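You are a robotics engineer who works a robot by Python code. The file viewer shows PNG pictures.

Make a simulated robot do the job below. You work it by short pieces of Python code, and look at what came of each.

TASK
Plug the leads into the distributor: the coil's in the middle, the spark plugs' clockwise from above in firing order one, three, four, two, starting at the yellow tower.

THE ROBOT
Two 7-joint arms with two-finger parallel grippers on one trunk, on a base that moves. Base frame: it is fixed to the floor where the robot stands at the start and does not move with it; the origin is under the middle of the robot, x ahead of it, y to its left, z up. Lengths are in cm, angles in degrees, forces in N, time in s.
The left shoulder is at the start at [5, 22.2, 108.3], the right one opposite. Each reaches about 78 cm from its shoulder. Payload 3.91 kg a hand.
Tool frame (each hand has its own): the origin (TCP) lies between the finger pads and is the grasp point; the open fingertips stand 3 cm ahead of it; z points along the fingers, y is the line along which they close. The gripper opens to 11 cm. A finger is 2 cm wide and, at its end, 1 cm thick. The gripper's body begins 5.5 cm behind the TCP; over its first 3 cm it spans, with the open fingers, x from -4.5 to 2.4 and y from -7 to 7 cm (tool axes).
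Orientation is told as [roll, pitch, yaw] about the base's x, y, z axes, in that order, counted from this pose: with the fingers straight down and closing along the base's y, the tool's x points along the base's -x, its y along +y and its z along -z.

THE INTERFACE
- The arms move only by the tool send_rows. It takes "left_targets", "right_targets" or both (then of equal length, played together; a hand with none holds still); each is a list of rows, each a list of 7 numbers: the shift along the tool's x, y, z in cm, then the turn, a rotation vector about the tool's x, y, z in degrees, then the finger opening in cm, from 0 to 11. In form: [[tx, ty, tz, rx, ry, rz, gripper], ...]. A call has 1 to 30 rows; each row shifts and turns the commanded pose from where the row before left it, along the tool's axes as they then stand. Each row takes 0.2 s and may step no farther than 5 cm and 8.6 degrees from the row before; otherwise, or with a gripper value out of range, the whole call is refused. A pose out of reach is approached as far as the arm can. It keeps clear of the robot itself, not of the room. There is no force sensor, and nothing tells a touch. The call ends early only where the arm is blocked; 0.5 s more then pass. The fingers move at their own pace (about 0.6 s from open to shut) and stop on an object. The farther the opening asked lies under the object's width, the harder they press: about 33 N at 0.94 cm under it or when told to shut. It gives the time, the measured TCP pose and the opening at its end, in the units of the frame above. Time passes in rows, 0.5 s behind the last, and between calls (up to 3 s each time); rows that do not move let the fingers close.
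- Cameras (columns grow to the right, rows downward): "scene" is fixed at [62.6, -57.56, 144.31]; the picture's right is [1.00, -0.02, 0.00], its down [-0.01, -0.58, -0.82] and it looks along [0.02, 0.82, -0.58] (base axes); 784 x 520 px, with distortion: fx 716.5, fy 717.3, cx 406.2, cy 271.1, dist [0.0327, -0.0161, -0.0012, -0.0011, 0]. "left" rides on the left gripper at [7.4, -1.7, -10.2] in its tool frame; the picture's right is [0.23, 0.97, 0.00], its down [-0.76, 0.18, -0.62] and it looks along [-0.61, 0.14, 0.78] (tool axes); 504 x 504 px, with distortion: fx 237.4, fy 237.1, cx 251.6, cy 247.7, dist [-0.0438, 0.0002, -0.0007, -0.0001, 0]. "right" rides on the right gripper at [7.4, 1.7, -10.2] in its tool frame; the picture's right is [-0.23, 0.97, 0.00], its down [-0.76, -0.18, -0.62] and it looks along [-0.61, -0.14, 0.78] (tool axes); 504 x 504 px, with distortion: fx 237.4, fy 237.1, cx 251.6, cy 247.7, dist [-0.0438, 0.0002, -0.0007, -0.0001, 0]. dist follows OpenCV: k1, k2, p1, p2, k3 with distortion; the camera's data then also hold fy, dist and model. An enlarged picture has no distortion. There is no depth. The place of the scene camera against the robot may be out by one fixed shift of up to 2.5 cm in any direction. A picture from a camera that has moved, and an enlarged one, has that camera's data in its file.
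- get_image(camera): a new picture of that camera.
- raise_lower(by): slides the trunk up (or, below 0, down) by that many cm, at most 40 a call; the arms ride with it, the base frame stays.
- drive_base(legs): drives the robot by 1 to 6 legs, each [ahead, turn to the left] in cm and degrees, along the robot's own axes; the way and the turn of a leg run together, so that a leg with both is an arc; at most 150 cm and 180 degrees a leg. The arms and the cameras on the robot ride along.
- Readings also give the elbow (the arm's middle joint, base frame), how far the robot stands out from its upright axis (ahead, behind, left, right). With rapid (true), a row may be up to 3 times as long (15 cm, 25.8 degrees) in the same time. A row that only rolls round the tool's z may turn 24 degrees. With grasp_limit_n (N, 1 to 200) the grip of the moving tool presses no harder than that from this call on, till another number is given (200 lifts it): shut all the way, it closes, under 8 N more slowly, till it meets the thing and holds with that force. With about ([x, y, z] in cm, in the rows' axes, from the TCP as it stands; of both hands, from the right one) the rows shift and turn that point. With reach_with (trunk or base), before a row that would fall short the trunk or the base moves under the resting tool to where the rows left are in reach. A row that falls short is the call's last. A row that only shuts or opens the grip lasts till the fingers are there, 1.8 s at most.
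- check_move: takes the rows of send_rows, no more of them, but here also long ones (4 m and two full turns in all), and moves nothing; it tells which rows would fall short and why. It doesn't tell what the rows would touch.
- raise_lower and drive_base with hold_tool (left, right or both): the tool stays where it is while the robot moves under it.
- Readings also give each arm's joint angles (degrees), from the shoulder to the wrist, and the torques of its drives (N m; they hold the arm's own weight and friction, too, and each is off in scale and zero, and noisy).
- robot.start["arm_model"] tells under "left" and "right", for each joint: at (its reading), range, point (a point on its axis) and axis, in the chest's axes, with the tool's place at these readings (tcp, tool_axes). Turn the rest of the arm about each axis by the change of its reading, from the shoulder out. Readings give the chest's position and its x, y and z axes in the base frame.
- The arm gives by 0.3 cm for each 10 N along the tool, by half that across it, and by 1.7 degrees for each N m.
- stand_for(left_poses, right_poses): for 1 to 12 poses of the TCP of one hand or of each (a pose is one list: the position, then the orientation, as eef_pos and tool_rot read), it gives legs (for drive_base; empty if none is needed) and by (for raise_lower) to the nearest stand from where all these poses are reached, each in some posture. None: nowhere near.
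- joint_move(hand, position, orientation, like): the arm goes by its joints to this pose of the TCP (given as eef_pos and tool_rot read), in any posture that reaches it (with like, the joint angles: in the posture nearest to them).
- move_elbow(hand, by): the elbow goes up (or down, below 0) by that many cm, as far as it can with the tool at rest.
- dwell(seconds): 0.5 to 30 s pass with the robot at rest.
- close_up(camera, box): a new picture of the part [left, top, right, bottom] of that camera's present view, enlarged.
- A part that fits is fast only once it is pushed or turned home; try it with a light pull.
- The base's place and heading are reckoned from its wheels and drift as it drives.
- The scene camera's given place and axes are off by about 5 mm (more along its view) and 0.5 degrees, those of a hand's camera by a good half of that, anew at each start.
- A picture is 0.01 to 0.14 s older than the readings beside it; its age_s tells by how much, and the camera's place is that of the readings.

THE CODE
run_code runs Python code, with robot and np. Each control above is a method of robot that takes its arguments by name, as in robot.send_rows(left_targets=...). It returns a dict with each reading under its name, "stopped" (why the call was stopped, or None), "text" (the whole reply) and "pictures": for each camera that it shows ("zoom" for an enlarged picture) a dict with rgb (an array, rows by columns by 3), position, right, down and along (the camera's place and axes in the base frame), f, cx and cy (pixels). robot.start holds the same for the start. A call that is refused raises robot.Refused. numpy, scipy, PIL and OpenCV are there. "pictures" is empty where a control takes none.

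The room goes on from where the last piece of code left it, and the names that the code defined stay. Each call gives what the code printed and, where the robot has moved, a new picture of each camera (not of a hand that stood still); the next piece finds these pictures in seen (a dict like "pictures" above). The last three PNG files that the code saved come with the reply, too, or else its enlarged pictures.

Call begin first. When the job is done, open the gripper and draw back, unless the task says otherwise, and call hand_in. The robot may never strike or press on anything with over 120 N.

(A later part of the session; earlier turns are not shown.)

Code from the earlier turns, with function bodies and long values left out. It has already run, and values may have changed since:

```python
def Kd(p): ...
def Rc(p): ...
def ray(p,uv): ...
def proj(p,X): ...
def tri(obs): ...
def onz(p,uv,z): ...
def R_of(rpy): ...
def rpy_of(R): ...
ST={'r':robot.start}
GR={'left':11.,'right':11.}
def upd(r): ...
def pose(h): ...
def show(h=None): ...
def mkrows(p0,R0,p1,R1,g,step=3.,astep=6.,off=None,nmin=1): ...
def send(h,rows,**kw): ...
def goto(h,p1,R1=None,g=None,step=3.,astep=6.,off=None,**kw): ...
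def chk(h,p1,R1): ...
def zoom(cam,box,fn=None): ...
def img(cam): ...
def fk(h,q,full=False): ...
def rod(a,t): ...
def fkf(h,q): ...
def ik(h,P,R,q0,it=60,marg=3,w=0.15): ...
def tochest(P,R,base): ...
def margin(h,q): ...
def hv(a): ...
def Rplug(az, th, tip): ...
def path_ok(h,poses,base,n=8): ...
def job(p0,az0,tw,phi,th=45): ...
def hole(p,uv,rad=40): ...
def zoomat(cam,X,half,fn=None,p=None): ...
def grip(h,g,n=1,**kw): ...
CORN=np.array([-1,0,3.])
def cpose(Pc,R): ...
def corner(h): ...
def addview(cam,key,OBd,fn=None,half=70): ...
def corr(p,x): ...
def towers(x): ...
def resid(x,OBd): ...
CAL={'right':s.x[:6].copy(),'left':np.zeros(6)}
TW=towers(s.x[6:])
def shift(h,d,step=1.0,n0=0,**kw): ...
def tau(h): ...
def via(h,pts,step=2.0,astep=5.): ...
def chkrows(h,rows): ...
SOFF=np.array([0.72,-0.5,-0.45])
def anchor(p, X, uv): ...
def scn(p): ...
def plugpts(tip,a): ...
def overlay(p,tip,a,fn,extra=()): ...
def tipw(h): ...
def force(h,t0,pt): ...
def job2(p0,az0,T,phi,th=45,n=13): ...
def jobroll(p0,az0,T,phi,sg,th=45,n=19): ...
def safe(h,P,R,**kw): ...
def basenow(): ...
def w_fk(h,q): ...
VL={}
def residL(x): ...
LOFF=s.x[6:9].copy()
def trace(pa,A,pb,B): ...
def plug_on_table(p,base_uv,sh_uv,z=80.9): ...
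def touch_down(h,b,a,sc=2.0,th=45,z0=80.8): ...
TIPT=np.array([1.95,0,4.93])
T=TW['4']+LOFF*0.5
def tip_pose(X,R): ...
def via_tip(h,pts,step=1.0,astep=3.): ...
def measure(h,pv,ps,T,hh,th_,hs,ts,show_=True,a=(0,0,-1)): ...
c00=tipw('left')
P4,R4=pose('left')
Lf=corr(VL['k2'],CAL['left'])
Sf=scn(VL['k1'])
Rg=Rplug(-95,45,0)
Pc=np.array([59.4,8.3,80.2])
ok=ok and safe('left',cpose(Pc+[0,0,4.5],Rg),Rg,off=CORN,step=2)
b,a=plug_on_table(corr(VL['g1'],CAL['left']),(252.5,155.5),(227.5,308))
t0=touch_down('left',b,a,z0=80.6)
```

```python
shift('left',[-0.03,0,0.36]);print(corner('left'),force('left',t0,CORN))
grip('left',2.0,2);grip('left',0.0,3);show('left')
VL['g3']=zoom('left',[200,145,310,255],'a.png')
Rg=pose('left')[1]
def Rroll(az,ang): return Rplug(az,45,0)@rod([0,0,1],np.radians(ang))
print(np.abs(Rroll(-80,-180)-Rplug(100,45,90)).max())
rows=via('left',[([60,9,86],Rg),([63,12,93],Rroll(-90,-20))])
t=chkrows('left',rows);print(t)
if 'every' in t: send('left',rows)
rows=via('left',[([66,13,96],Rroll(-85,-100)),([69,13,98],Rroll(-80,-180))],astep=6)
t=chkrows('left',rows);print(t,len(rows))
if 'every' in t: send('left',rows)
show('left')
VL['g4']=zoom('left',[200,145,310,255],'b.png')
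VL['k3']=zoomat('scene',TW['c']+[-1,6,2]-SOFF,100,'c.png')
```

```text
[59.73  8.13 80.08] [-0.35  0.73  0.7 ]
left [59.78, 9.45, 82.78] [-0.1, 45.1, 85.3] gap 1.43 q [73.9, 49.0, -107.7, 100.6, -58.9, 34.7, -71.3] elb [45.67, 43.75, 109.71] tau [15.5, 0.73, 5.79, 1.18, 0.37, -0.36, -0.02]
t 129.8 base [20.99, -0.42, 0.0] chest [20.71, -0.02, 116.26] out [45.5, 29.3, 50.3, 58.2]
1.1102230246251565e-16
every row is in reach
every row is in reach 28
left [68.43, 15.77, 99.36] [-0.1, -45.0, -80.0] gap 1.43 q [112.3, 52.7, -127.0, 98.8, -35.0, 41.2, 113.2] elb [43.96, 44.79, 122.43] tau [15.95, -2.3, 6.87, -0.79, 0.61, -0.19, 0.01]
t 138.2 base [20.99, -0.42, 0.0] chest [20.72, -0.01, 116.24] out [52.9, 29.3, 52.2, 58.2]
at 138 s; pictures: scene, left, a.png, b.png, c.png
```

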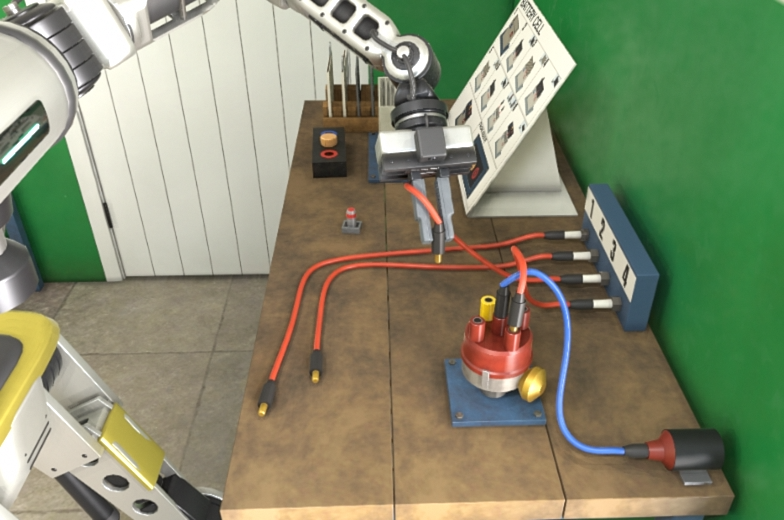

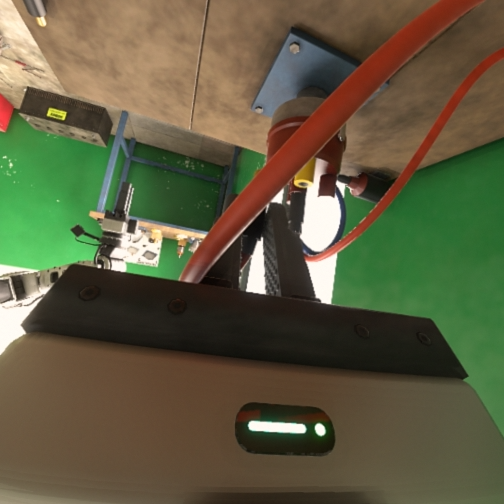

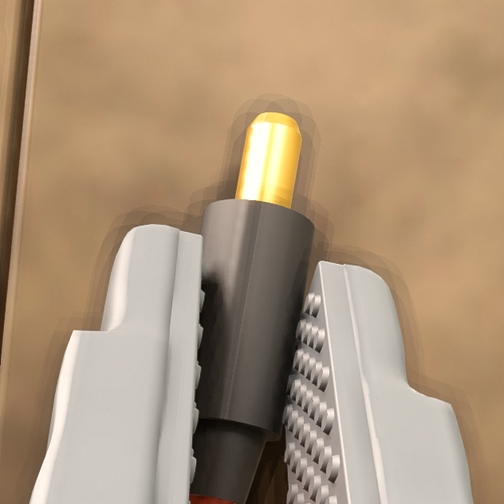

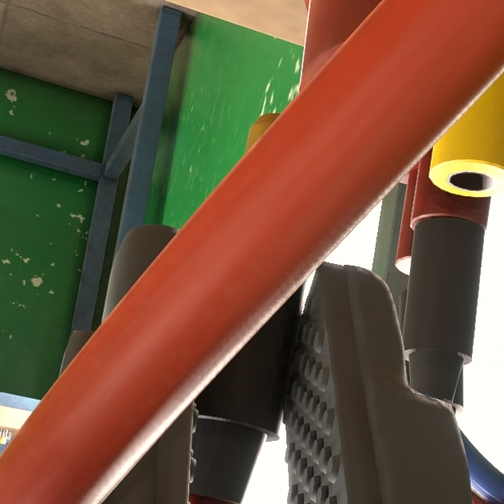

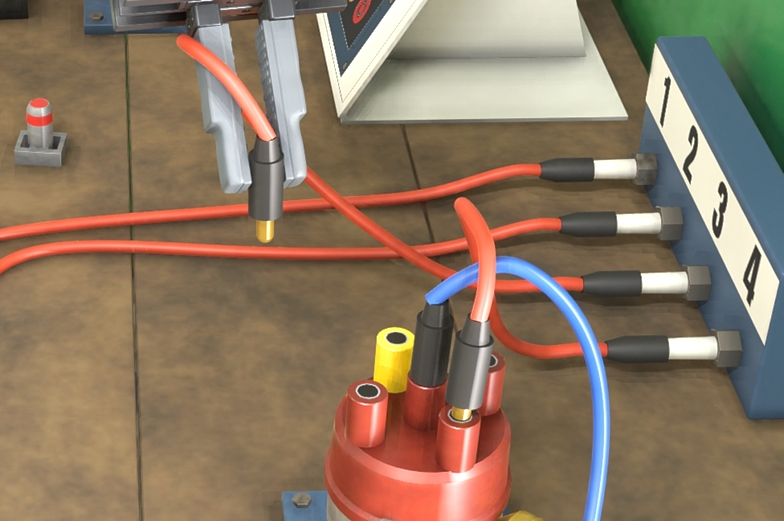

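```python
Ri=Rplug(100,45,90);T=TW['3']+LOFF*0.5
rows=via_tip('left',[([73,11.5,93.8],Ri),([75.3,10,93.4],Ri)])
t=chkrows('left',rows);print(t)
if 'every' in t: send('left',rows)
show('left');print(tipw('left'))
VL['h1']=zoom('left',[190,110,350,270],'a.png')
VL['k3']=zoomat('scene',TW['c']+[2,5,3]-SOFF,70,'b.png')
```

```text
every row is in reach
left [74.8, 12.01, 98.34] [-0.1, -44.9, -80.0] gap 1.43 q [103.8, 39.4, -121.2, 81.0, -30.2, 44.2, 110.0] elb [49.48, 39.85, 121.32] tau [19.7, -1.04, 6.43, -0.82, 0.49, -0.42, 0.01]
t 140.1 base [20.99, -0.42, 0.0] chest [20.71, -0.02, 116.25] out [59.3, 29.3, 47.1, 58.2]
[75.16  9.94 93.47]
at 140 s; pictures: scene, left, a.png, b.png
```

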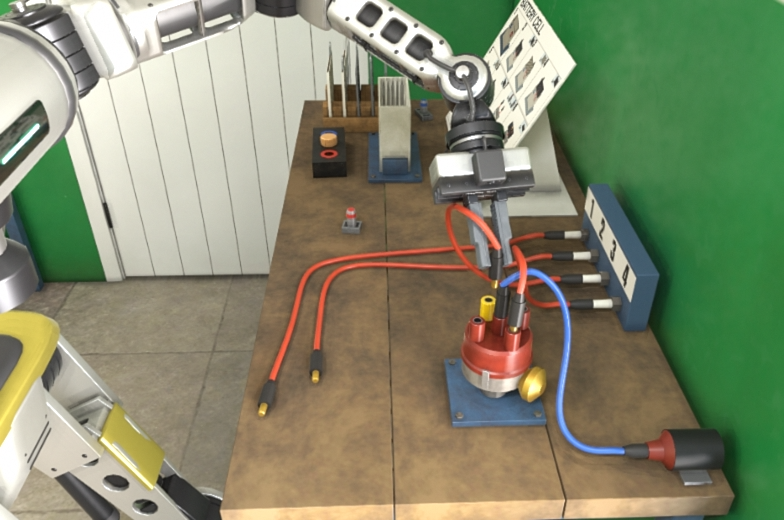

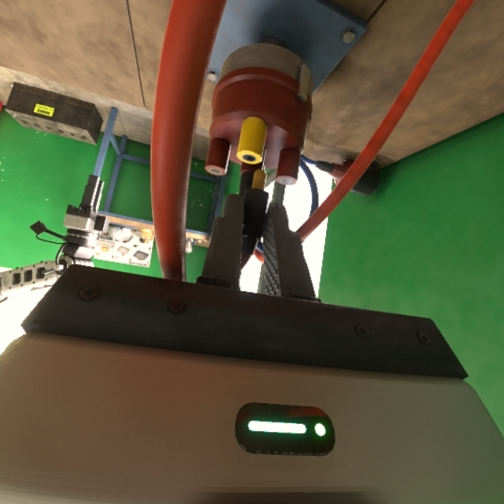

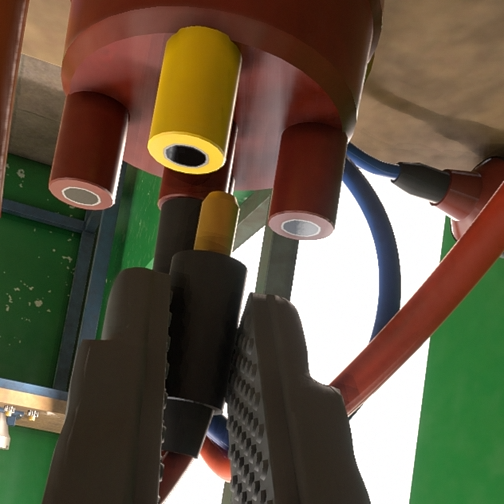

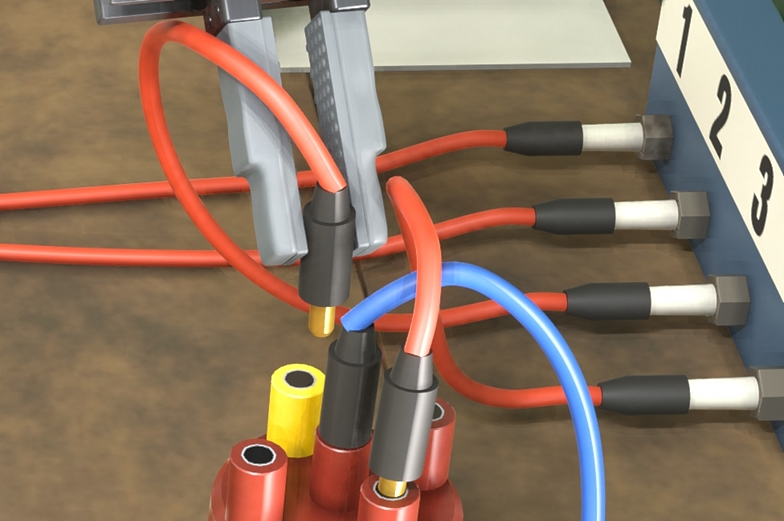

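```python
tip=measure('left',VL['h1'],VL['k3'],TW['1'],(185,156),(221,195),(298,379),(322,331),show_=False)
print(tip,tipw('left'),proj(anchor(corr(VL['h1'],CAL['left']),TW['1'],(185,156)),[TW['3'],TW['2']]))
DT=tipw('left')-tip;T=TW['3']+DT;print('T',T)
rows=via_tip('left',[(T+[-0.3,2.4,1.1],Ri),(T+[0.1,1.2,0.9],Ri)],step=0.6)
t=chkrows('left',rows);print(t)
if 'every' in t: send('left',rows)
show('left');print(tipw('left')-T)
VL['h2']=zoom('left',[200,120,330,250],'a.png')
VL['k4']=zoomat('scene',TW['c']+[2,3,3]-SOFF,55,'b.png')
```

```text
hole pred [186. 154.] [301. 379.]
tip-hole [0.74 0.98 1.13] [0.06, 0.06]
[75.31  9.7  93.31] [75.16  9.94 93.47] [[297.5  226.95]
 [ 81.39 195.68]]
T [78.14  7.27 92.34]
every row is in reach
left [77.91, 10.54, 98.04] [-0.1, -44.9, -79.9] gap 1.43 q [100.4, 33.0, -118.7, 70.5, -28.4, 47.5, 108.4] elb [51.45, 36.97, 119.94] tau [21.16, -1.32, 5.95, -1.2, 0.46, -0.46, 0.02]
t 142.0 base [20.99, -0.42, 0.0] chest [20.71, -0.02, 116.25] out [62.4, 29.3, 44.2, 58.2]
[0.13 1.2  0.83]
at 142 s; pictures: scene, left, a.png, b.png
```

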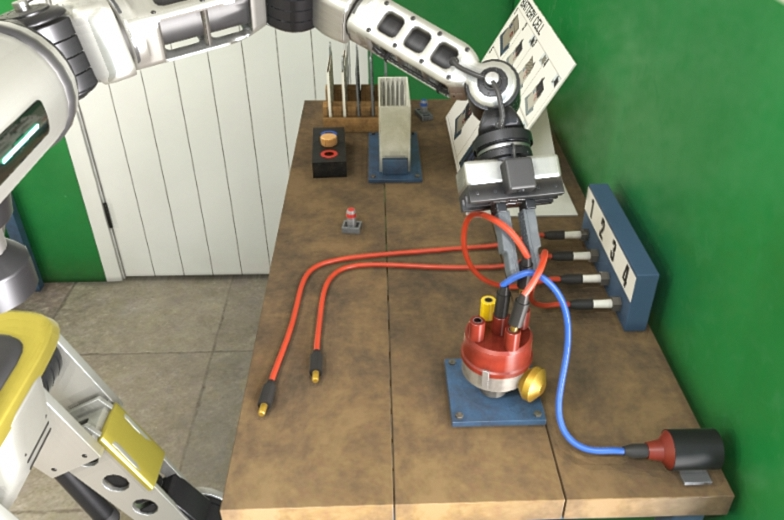

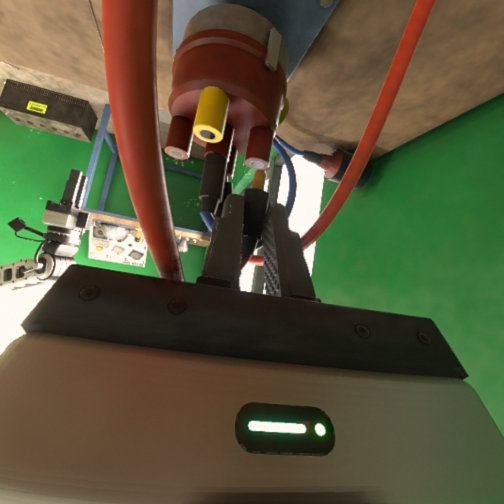

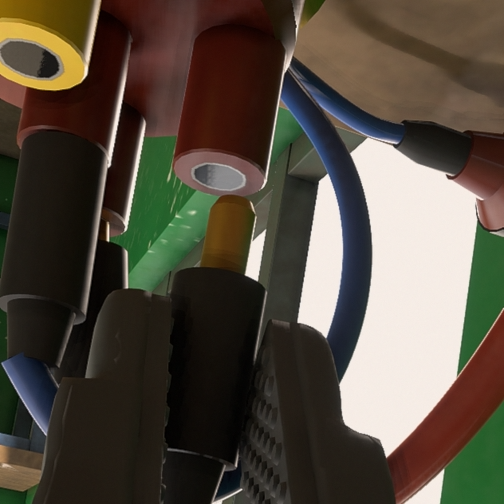

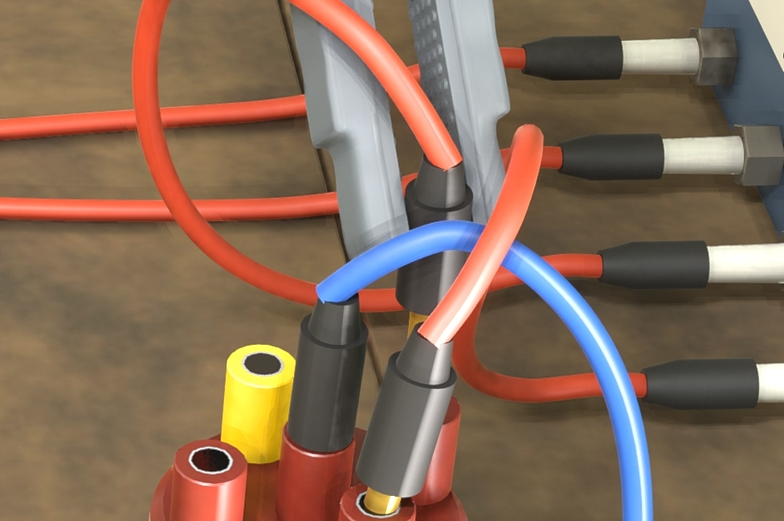

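```python
d=T+[0,0,0.45]-tipw('left');shift('left',d,step=0.4);print(tipw('left')-T)
VL['h3']=zoom('left',[215,135,305,225],'a.png')
VL['k5']=zoomat('scene',TW['c']+[2,1,3]-SOFF,44,'b.png')
```

```text
[ 0.17 -0.03  0.56]
at 143 s; pictures: scene, left, a.png, b.png
```

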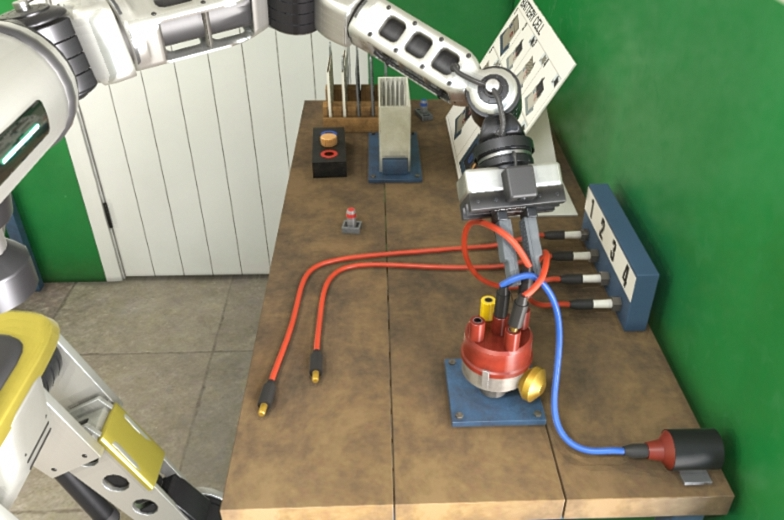

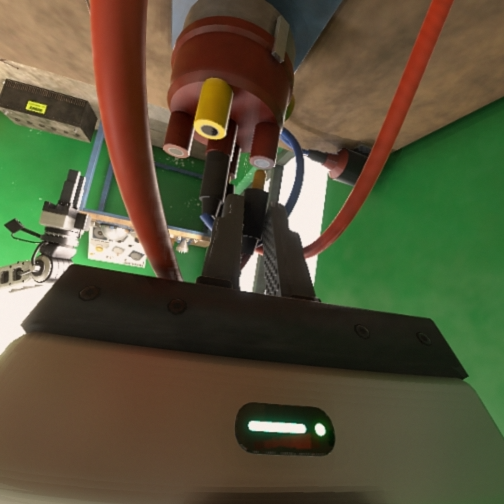

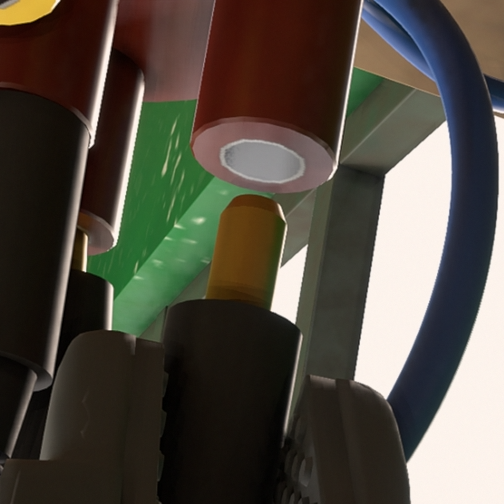

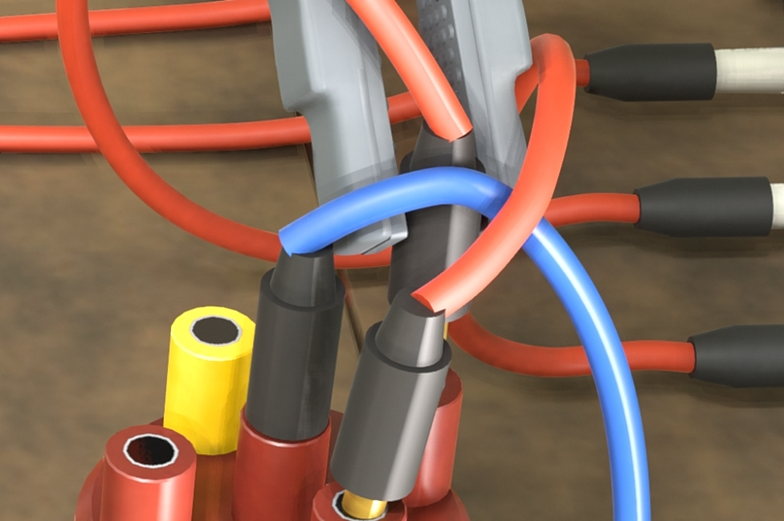

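```python
ph=anchor(corr(VL['h3'],CAL['left']),TW['3'],(263,159))
qs=anchor(scn(VL['k5']),TW['1'],hole(VL['k5'],(215,330))[0]);q3=anchor(scn(VL['k3']),TW['1'],hole(VL['k3'],(298,379))[0])
# finger corner seen in k3, placed at its known offset from the tip, gives the same offset now
off=Ri@(np.array([-1,-0.72,3])-TIPT);print(off,proj(q3,tip+off))
o,v=ray(ph,(254.5,201))
d0=np.linalg.norm(TW['3']-o)
for dd in (-0.4,-0.2,0,0.2):
    X=o+v*(d0+dd);print(dd,X-TW['3'],proj(qs,X+off),proj(qs,X+[0,0,5.5]))
print(proj(q3,tip+[0,0,5.5]))
X=o+v*(d0-0.15)
overlay(qs,X,[0,0,-1],'a.png',[X+off]);overlay(q3,tip,[0,0,-1],'b.png',[tip+off]);overlay(ph,X,[0,0,-1],'c.png',[TW['3']])
```

```text
[-0.58 -0.84  3.45] [313.72 257.87]
-0.4 [-0.06  0.14  0.6 ] [405.6  235.68] [439.7  121.62]
-0.2 [-0.01 -0.03  0.52] [409.39 244.65] [443.55 130.51]
0 [ 0.04 -0.21  0.43] [413.19 253.63] [447.41 139.42]
0.2 [ 0.1  -0.38  0.35] [417.   262.64] [451.29 148.35]
[334.14 187.06]
at 143 s; pictures: a.png, b.png, c.png
```

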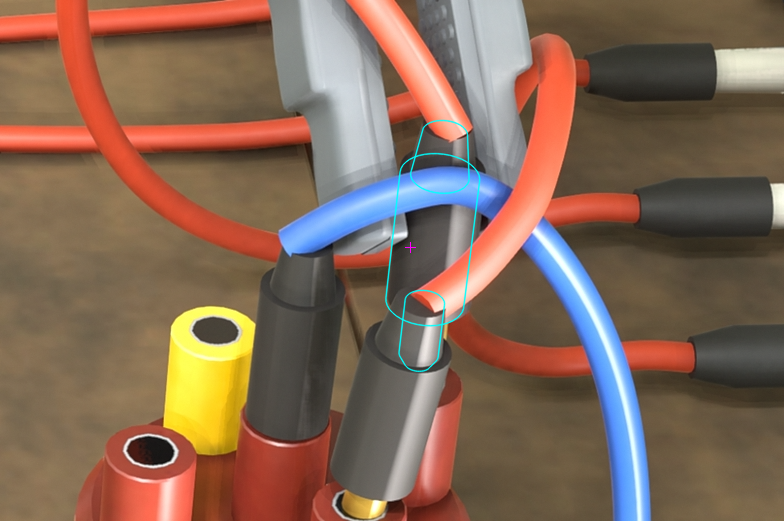

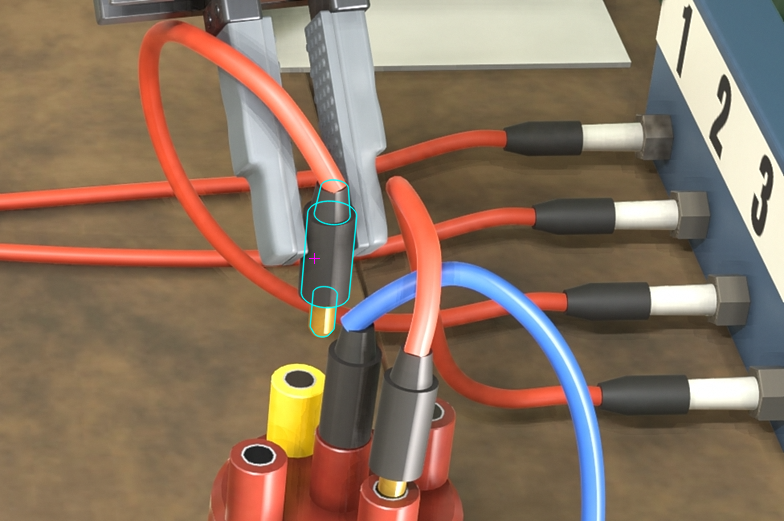

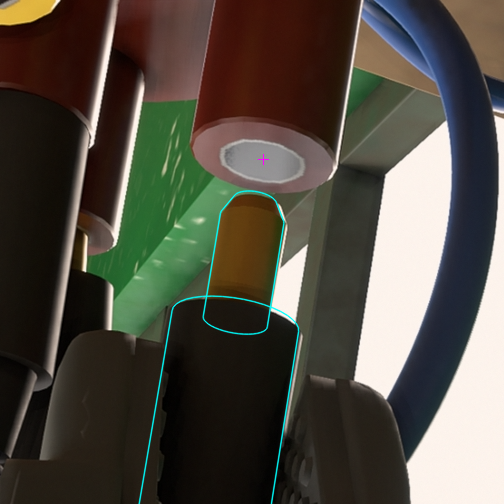

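```python
t0=tau('left');c00=tipw('left')
shift('left',[-0.04,0,-0.4]);print(tipw('left')-c00,force('left',t0,TIPT))
for i in range(8):
    shift('left',[0,0,-0.25]);f=force('left',t0,TIPT);d=tipw('left')-c00;print(d,f)
    if np.linalg.norm(f)>7 or d[2]<-1.45:break
VL['h4']=zoom('left',[215,135,305,225],'a.png')
VL['k6']=zoomat('scene',TW['c']+[2,1,2]-SOFF,44,'b.png');show('left')
```

```text
[-0.14  0.11 -0.53] [ 0.11 -0.01 -0.57]
[-0.2   0.13 -0.74] [ 0.52 -0.4  -1.16]
[-0.16  0.09 -0.86] [-0.87  0.39 -2.  ]
[-0.08  0.05 -1.07] [ 0.39 -1.19 -4.6 ]
[-0.03  0.1  -1.36] [-0.78 -1.06 -4.47]
[-0.04  0.09 -1.52] [ 0.7  -1.56 -6.95]
left [77.89, 9.42, 96.24] [0.1, -45.2, -80.2] gap 1.43 q [98.0, 31.6, -118.5, 69.9, -28.5, 45.3, 107.6] elb [52.15, 36.37, 118.93] tau [16.87, -1.25, 4.51, -0.92, 0.17, -0.14, -0.02]
t 146.6 base [20.99, -0.42, 0.0] chest [20.67, -0.02, 116.25] out [62.3, 29.3, 43.6, 58.2]
at 147 s; pictures: scene, left, a.png, b.png
```

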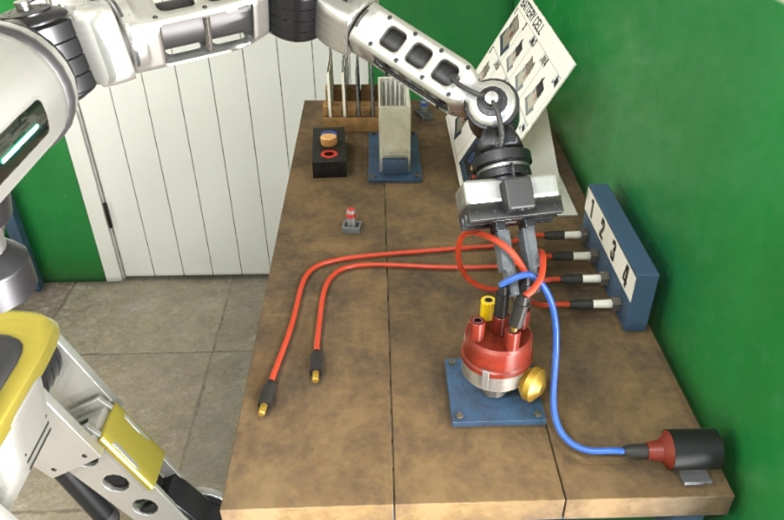

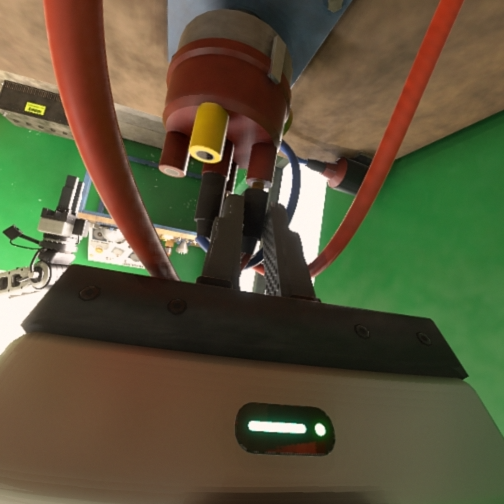

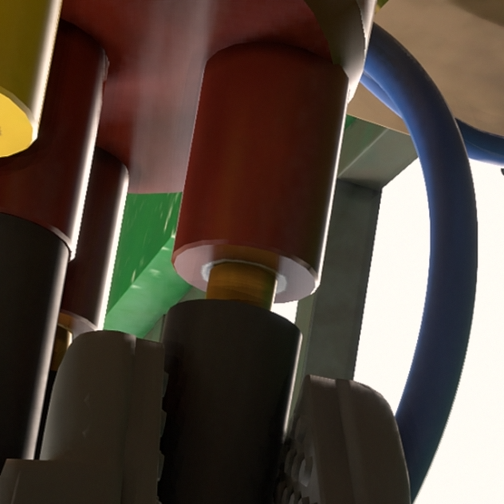

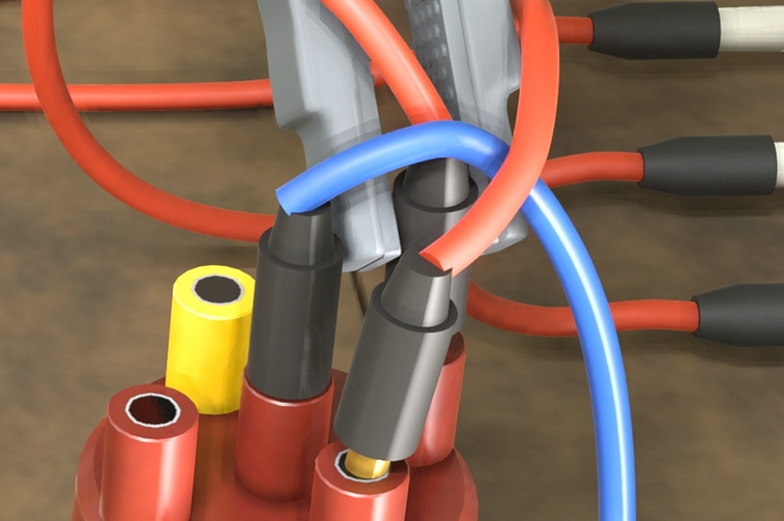

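```python
shift('left',[0,0,0.22]);print(tipw('left')-c00,force('left',t0,TIPT))
grip('left',1.95,3);P3,R3=pose('left');print(P3,ST['r']['left_finger_gap'],force('left',t0,TIPT))
VL['h5']=zoom('left',[215,135,305,225],'c.png')
shift('left',-R3[:,2]*3,step=0.5);show('left')
VL['k7']=zoomat('scene',TW['c']+[2,4,3]-SOFF,70,'a.png')
VL['k8']=zoom('left',[160,90,360,290],'b.png')
```

```text
[-0.04  0.09 -1.53] [-0.7  -0.13 -1.42]
[77.87  9.33 96.28] 1.9 [ 0.65  0.14 -1.75]
left [77.44, 11.37, 98.28] [0.0, -44.9, -80.1] gap 1.9 q [101.2, 34.9, -119.0, 72.4, -29.0, 47.6, 108.6] elb [51.07, 37.84, 120.27] tau [20.49, -0.77, 6.1, -1.0, 0.48, -0.13, -0.03]
t 149.5 base [20.99, -0.42, 0.0] chest [20.72, -0.01, 116.25] out [61.8, 29.3, 45.1, 58.2]
at 150 s; pictures: scene, left, c.png, a.png, b.png
```

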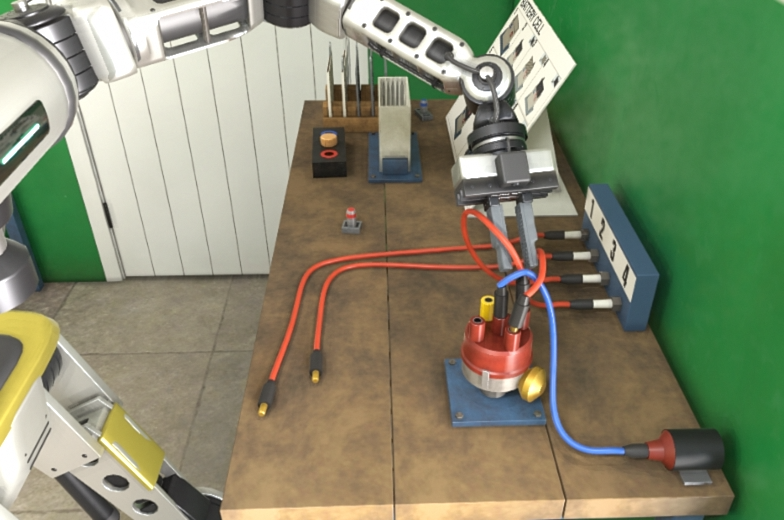

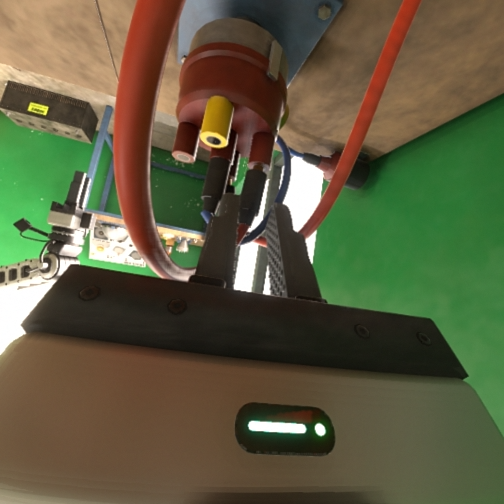

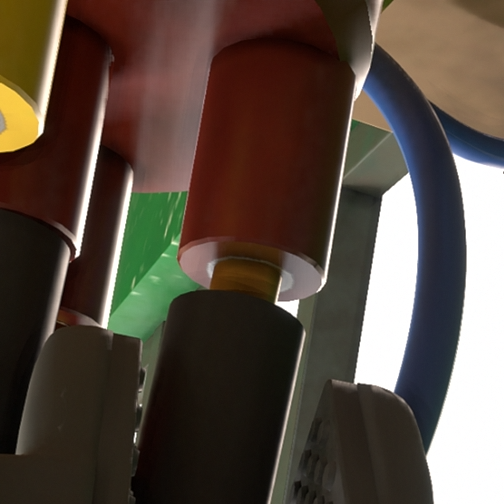

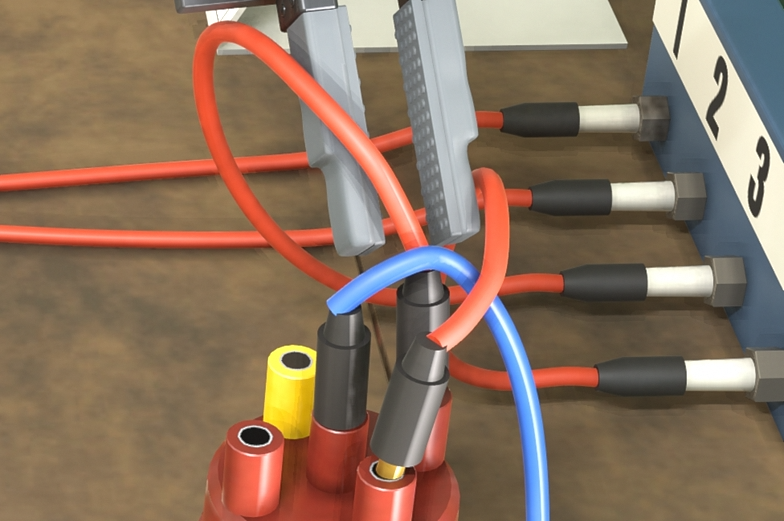

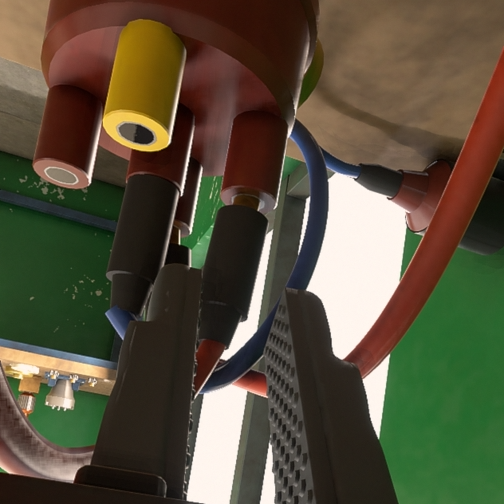

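```python
shift('left',-R3[:,2]*5,step=0.8)
VL['k7']=zoomat('scene',TW['c']+[2,4,3]-SOFF,70,'a.png')
shift('left',-R3[:,2]*5,step=1);show('left')
VL['k8']=zoomat('scene',TW['c']+[2,4,3]-SOFF,70,'b.png')
VL['k9']=zoomat('left',TW['c']+[0,0,2],70,'c.png')
```

```text
left [76.12, 18.49, 105.34] [0.1, -44.9, -80.1] gap 1.92 q [110.1, 44.6, -118.8, 74.4, -29.7, 59.0, 109.1] elb [46.99, 41.84, 123.04] tau [18.53, -2.12, 6.26, -1.54, 0.54, -0.23, -0.01]
t 153.4 base [20.99, -0.42, 0.0] chest [20.71, -0.02, 116.25] out [60.5, 29.3, 48.8, 58.2]
at 153 s; pictures: scene, left, a.png, b.png, c.png
```

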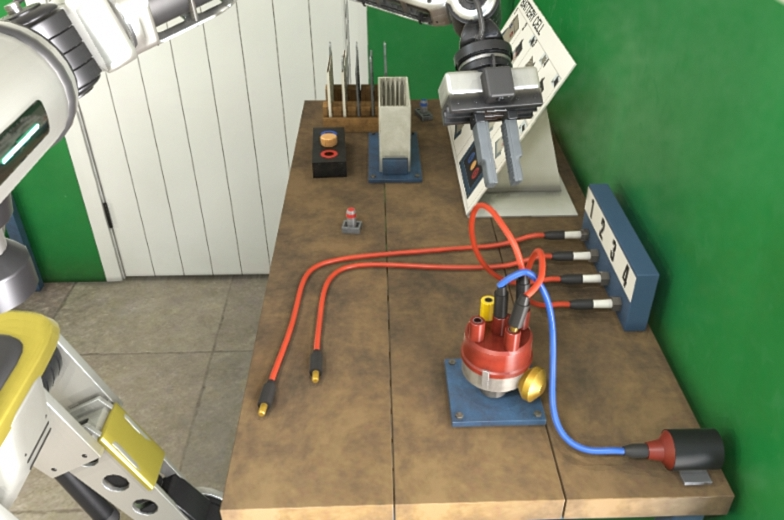

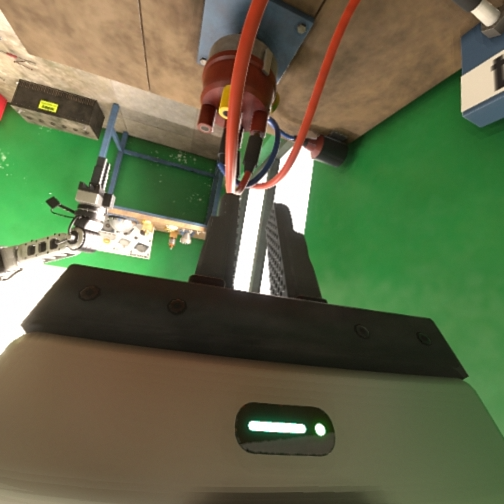

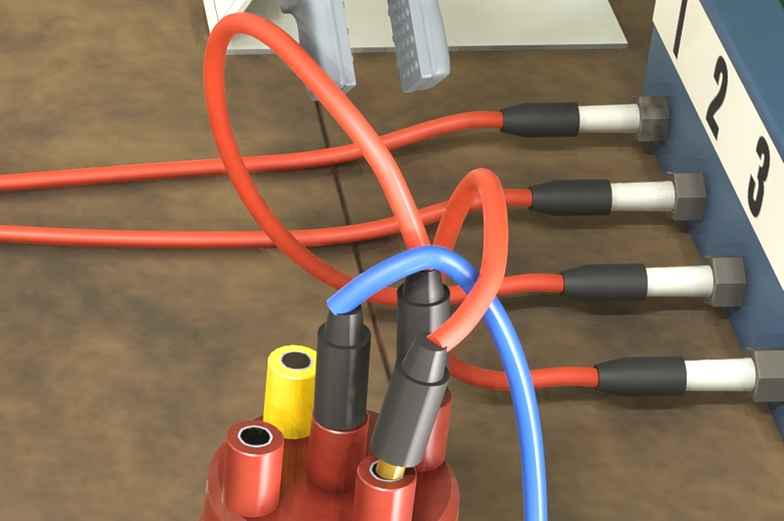

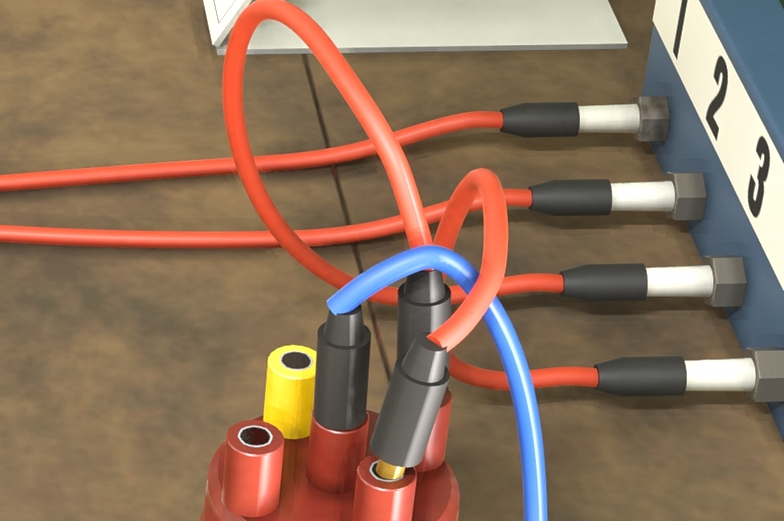

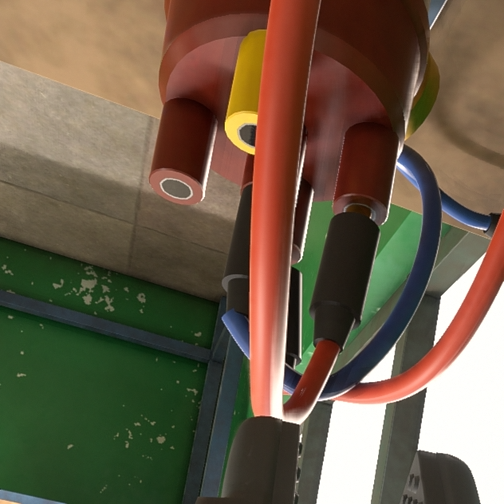

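```python
shift('left',[-1,3,4],step=2)
GR['left']=3.4
rows=via('left',[([64,18,106],Rroll(-80,-180))],step=3)
t=chkrows('left',rows);print(t)
if 'every' in t: send('left',rows)
rows=via('left',[([60,14,100],Rroll(-88,-90)),([54,9,94],Rroll(-95,0))],step=3,astep=7)
t=chkrows('left',rows);print(t,len(rows))
if 'every' in t: send('left',rows)
show('left')
Sf=scn(img('scene'));print(onz(Sf,(262,411),80.8),onz(Sf,(269,381),80.8),onz(Sf,(315,378),80.8),onz(Sf,(318,350),80.8))
Rg=Rplug(-95,45,0);Pc=np.array([47.9,5.9,80.2])
print(chk('left',cpose(Pc+[0,0,4.5],Rg),Rg))
```

```text
every row is in reach
every row is in reach 28
left [54.4, 10.4, 96.64] [-0.5, 45.2, 84.6] gap 3.43 q [87.7, 63.8, -101.2, 125.4, -65.7, 44.4, -49.4] elb [40.59, 48.21, 115.46] tau [12.17, -0.39, 5.88, 0.71, 0.26, -0.67, 0.02]
t 161.7 base [20.99, -0.42, 0.0] chest [20.67, -0.02, 116.51] out [39.9, 29.3, 54.4, 58.2]
[47.5   2.47 80.8 ] [47.65  7.54 80.8 ] [53.34  7.94 80.8 ] [53.3 13.2 80.8]
every row is in reach
at 162 s; pictures: scene, left
```

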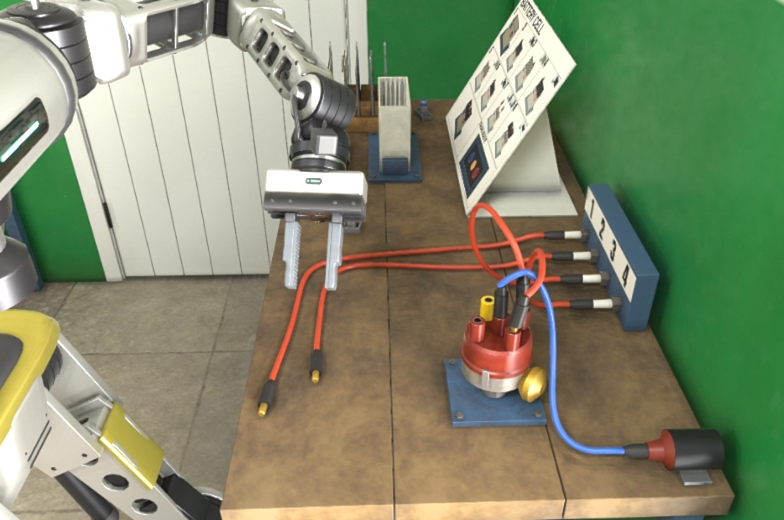

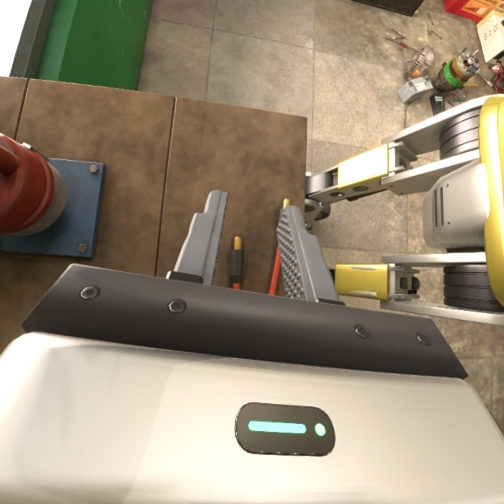

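```python
Rg=Rplug(-93,45,0);Pc=np.array([47.7,6.1,80.2])
safe('left',cpose(Pc+[0,0,4.5],Rg),Rg,off=CORN,step=2);show('left');print(corner('left'))
VL['g1']=zoomat('left',Pc+[0,0,2],60,'a.png')
```

```text
left [47.75, 7.54, 87.58] [0.5, 45.4, 87.1] gap 3.43 q [77.5, 59.1, -114.1, 131.4, -96.1, 26.8, -30.8] elb [41.83, 46.85, 111.9] tau [11.19, 0.5, 4.57, 1.76, 0.22, -0.64, -0.03]
t 163.3 base [20.99, -0.42, 0.0] chest [20.68, -0.02, 116.49] out [34.0, 29.3, 53.3, 58.2]
[47.65  6.11 84.76]
at 163 s; pictures: scene, left, a.png
```

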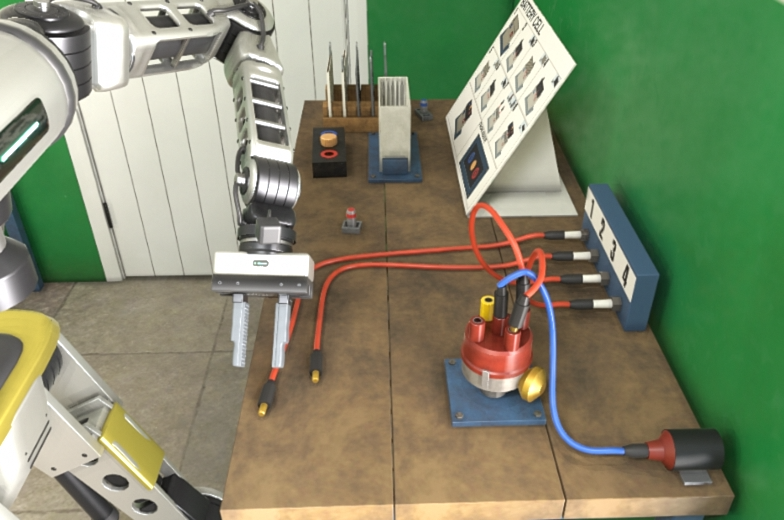

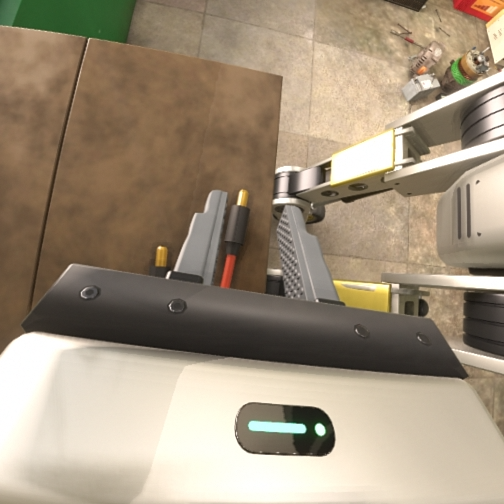

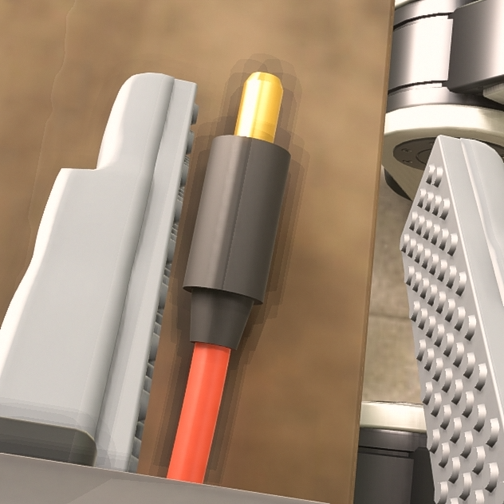

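```python
b,a=plug_on_table(corr(VL['g1'],CAL['left']),(251,147),(222.5,296.5))
t0=touch_down('left',b,a,z0=80.6)
VL['g2']=zoom('left',[200,145,310,255],'a.png')
```

```text
base [47.92  3.83 80.9 ] len 3.045864536958702 az -94.28120022647921
[48.11  5.94 80.66] [48.07  5.83 80.6 ]
[48.2   5.7  80.52] [ 0.36 -2.98 -2.57]
at 166 s; pictures: scene, left, a.png
```

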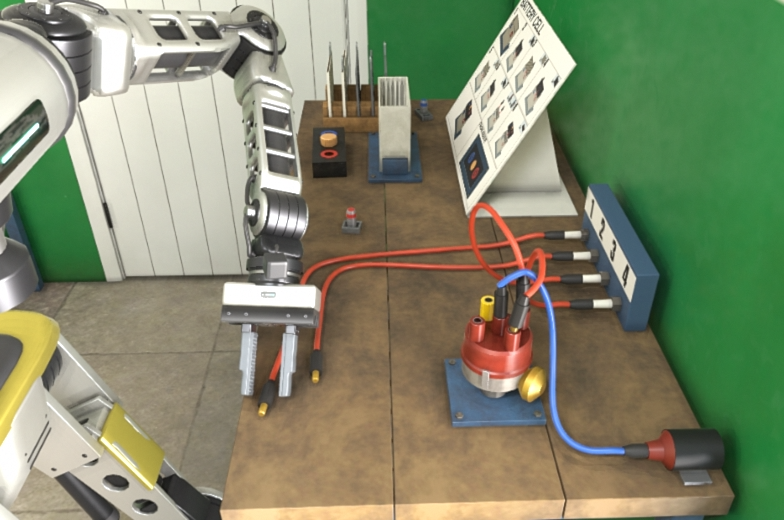

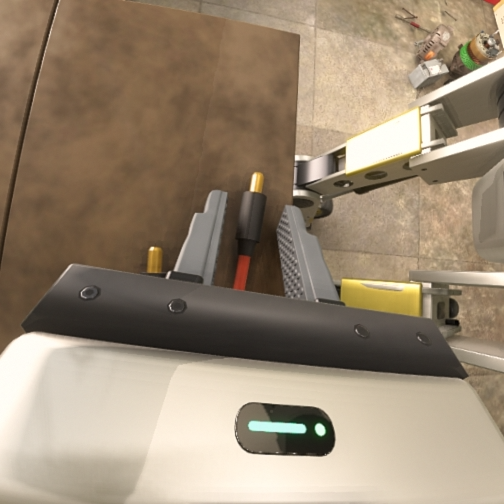

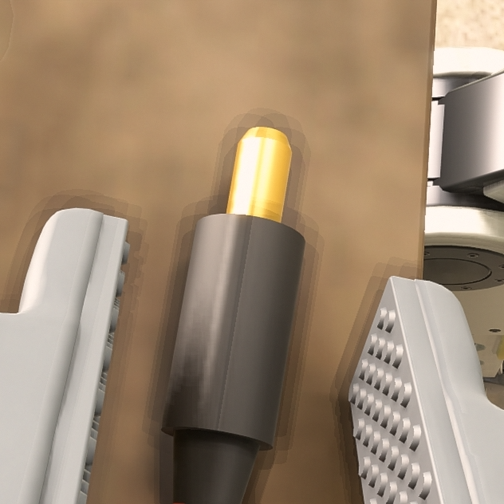

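```python
shift('left',[-0.05,0.2,-0.15]);t0=tau('left');print(corner('left'))
for i in range(5):
    shift('left',[0,0,-0.15]);f=force('left',t0,CORN);c=corner('left');print(c,f)
    if f[2]<-3 and c[2]<80.25:break
VL['g2']=zoom('left',[200,145,310,255],'a.png')
```

```text
[48.21  6.01 80.36]
[48.08  5.91 80.25] [-0.11  2.64  2.64]
[48.1   6.14 80.13] [ 0.13 -0.56 -0.64]
[48.11  6.03 80.03] [ 0.13 -2.05 -3.18]
at 168 s; pictures: scene, left, a.png
```

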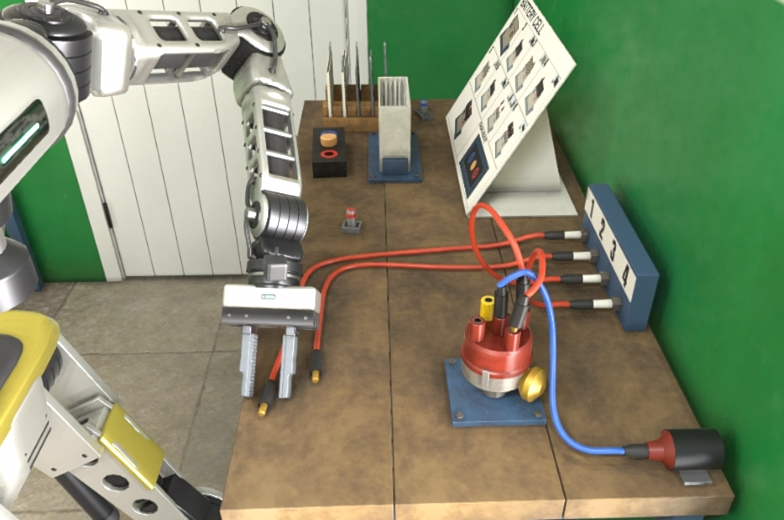

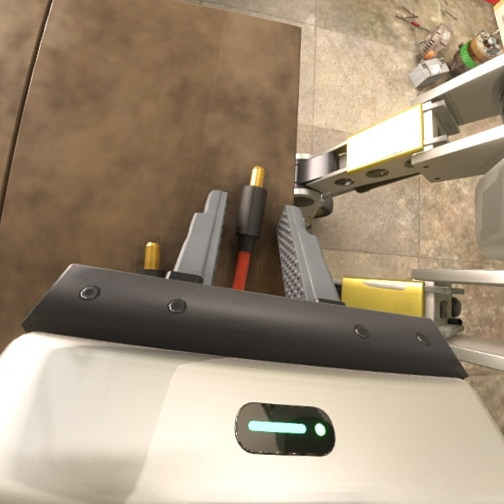

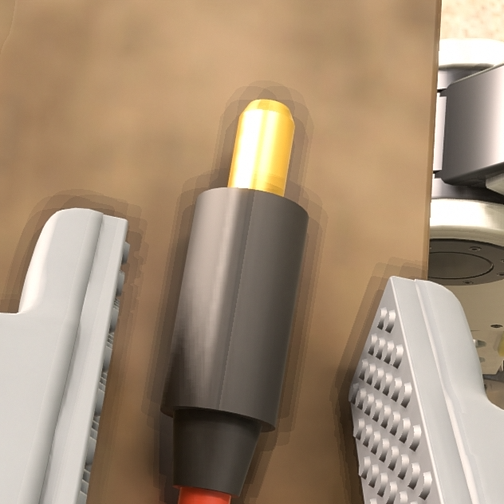

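```python
shift('left',[0.05,-0.05,0.08]);print(corner('left'))
grip('left',2.0,2);grip('left',0.0,3);show('left')
VL['g3']=zoom('left',[200,145,310,255],'a.png')
Rg=pose('left')[1]
rows=via('left',[([49,7,86],Rg),([54,10,96],Rplug(-100,45,15)),([61,12,101],Rplug(-125,45,50))])
t=chkrows('left',rows);print(t,len(rows))
if 'every' in t: send('left',rows)
show('left')
VL['g4']=zoom('left',[200,145,310,255],'b.png')
```

```text
[48.23  5.88 80.11]
left [48.35, 7.28, 82.94] [-0.2, 44.8, 85.3] gap 1.45 q [73.5, 54.3, -117.5, 124.0, -96.3, 22.0, -36.1] elb [43.54, 45.54, 110.23] tau [11.17, 0.84, 4.45, 2.1, 0.15, -0.62, -0.02]
t 170.1 base [20.99, -0.42, 0.0] chest [20.74, -0.02, 116.32] out [34.0, 29.3, 52.1, 58.2]
every row is in reach 20
left [60.14, 11.06, 103.92] [0.1, -5.0, 54.8] gap 1.45 q [115.0, 32.6, -106.1, 110.9, -74.8, 84.2, -50.9] elb [49.53, 36.42, 126.81] tau [16.13, -0.78, 5.83, -1.16, -0.24, -0.14, 0.01]
t 174.6 base [20.99, -0.42, 0.0] chest [20.73, -0.15, 116.21] out [45.2, 29.3, 43.1, 58.2]
at 175 s; pictures: scene, left, a.png, b.png
```

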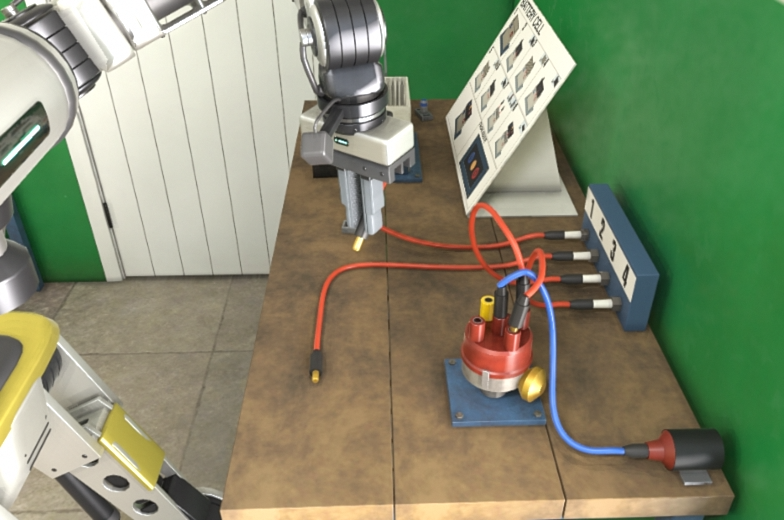

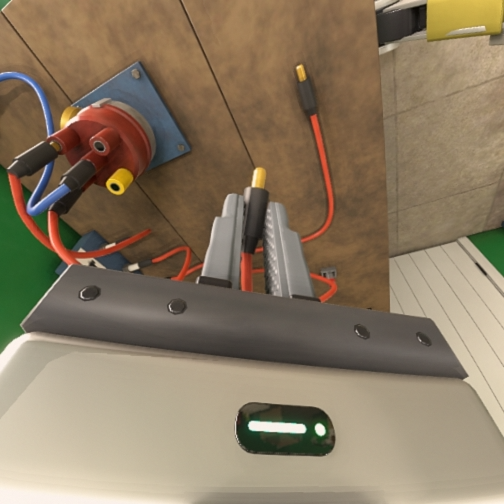

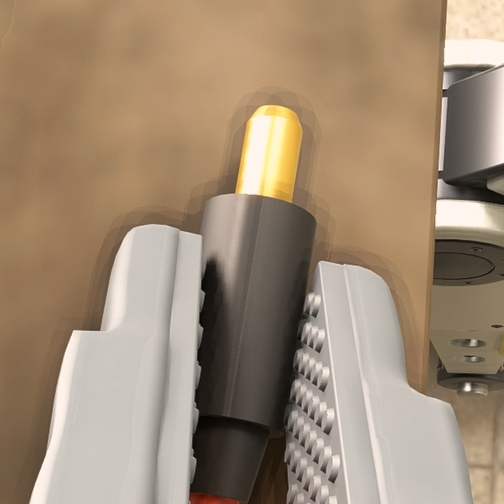

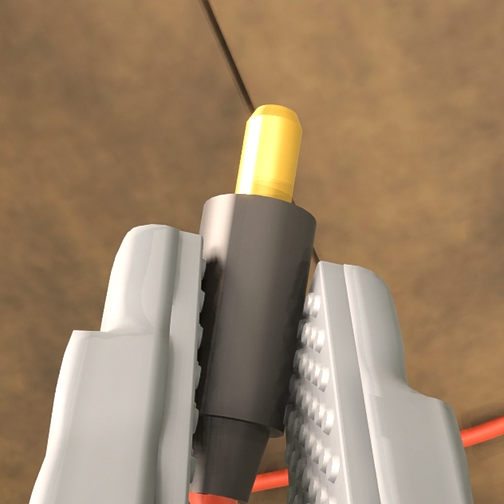

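```python
TIPT=np.array([2.0,0,5.0]);T=TW['1']+LOFF*0.5
Ri=Rplug(-159,45,90)
rows=via_tip('left',[(T+[-8,1.5,4],Rplug(-145,45,75)),(T+[-4,0.8,2.5],Ri)],step=1.2,astep=3.5)
t=chkrows('left',rows);print(t,len(rows))
if 'every' in t: send('left',rows)
show('left');print(tipw('left')-T)
VL['k1']=zoomat('scene',TW['c']+[-3,10,2]-SOFF,130,'a.png')
```

```text
every row is in reach 16
left [68.61, 8.95, 99.55] [0.2, -44.9, 21.0] gap 1.45 q [114.5, 16.2, -122.1, 113.4, -118.9, 79.8, -56.4] elb [52.29, 29.07, 127.06] tau [17.1, 0.46, 5.25, -1.44, -0.58, 0.25, -0.06]
t 178.2 base [20.99, -0.42, 0.0] chest [20.68, -0.12, 116.25] out [51.1, 29.3, 35.3, 58.2]
[-3.99  0.88  2.32]
at 178 s; pictures: scene, left, a.png
```

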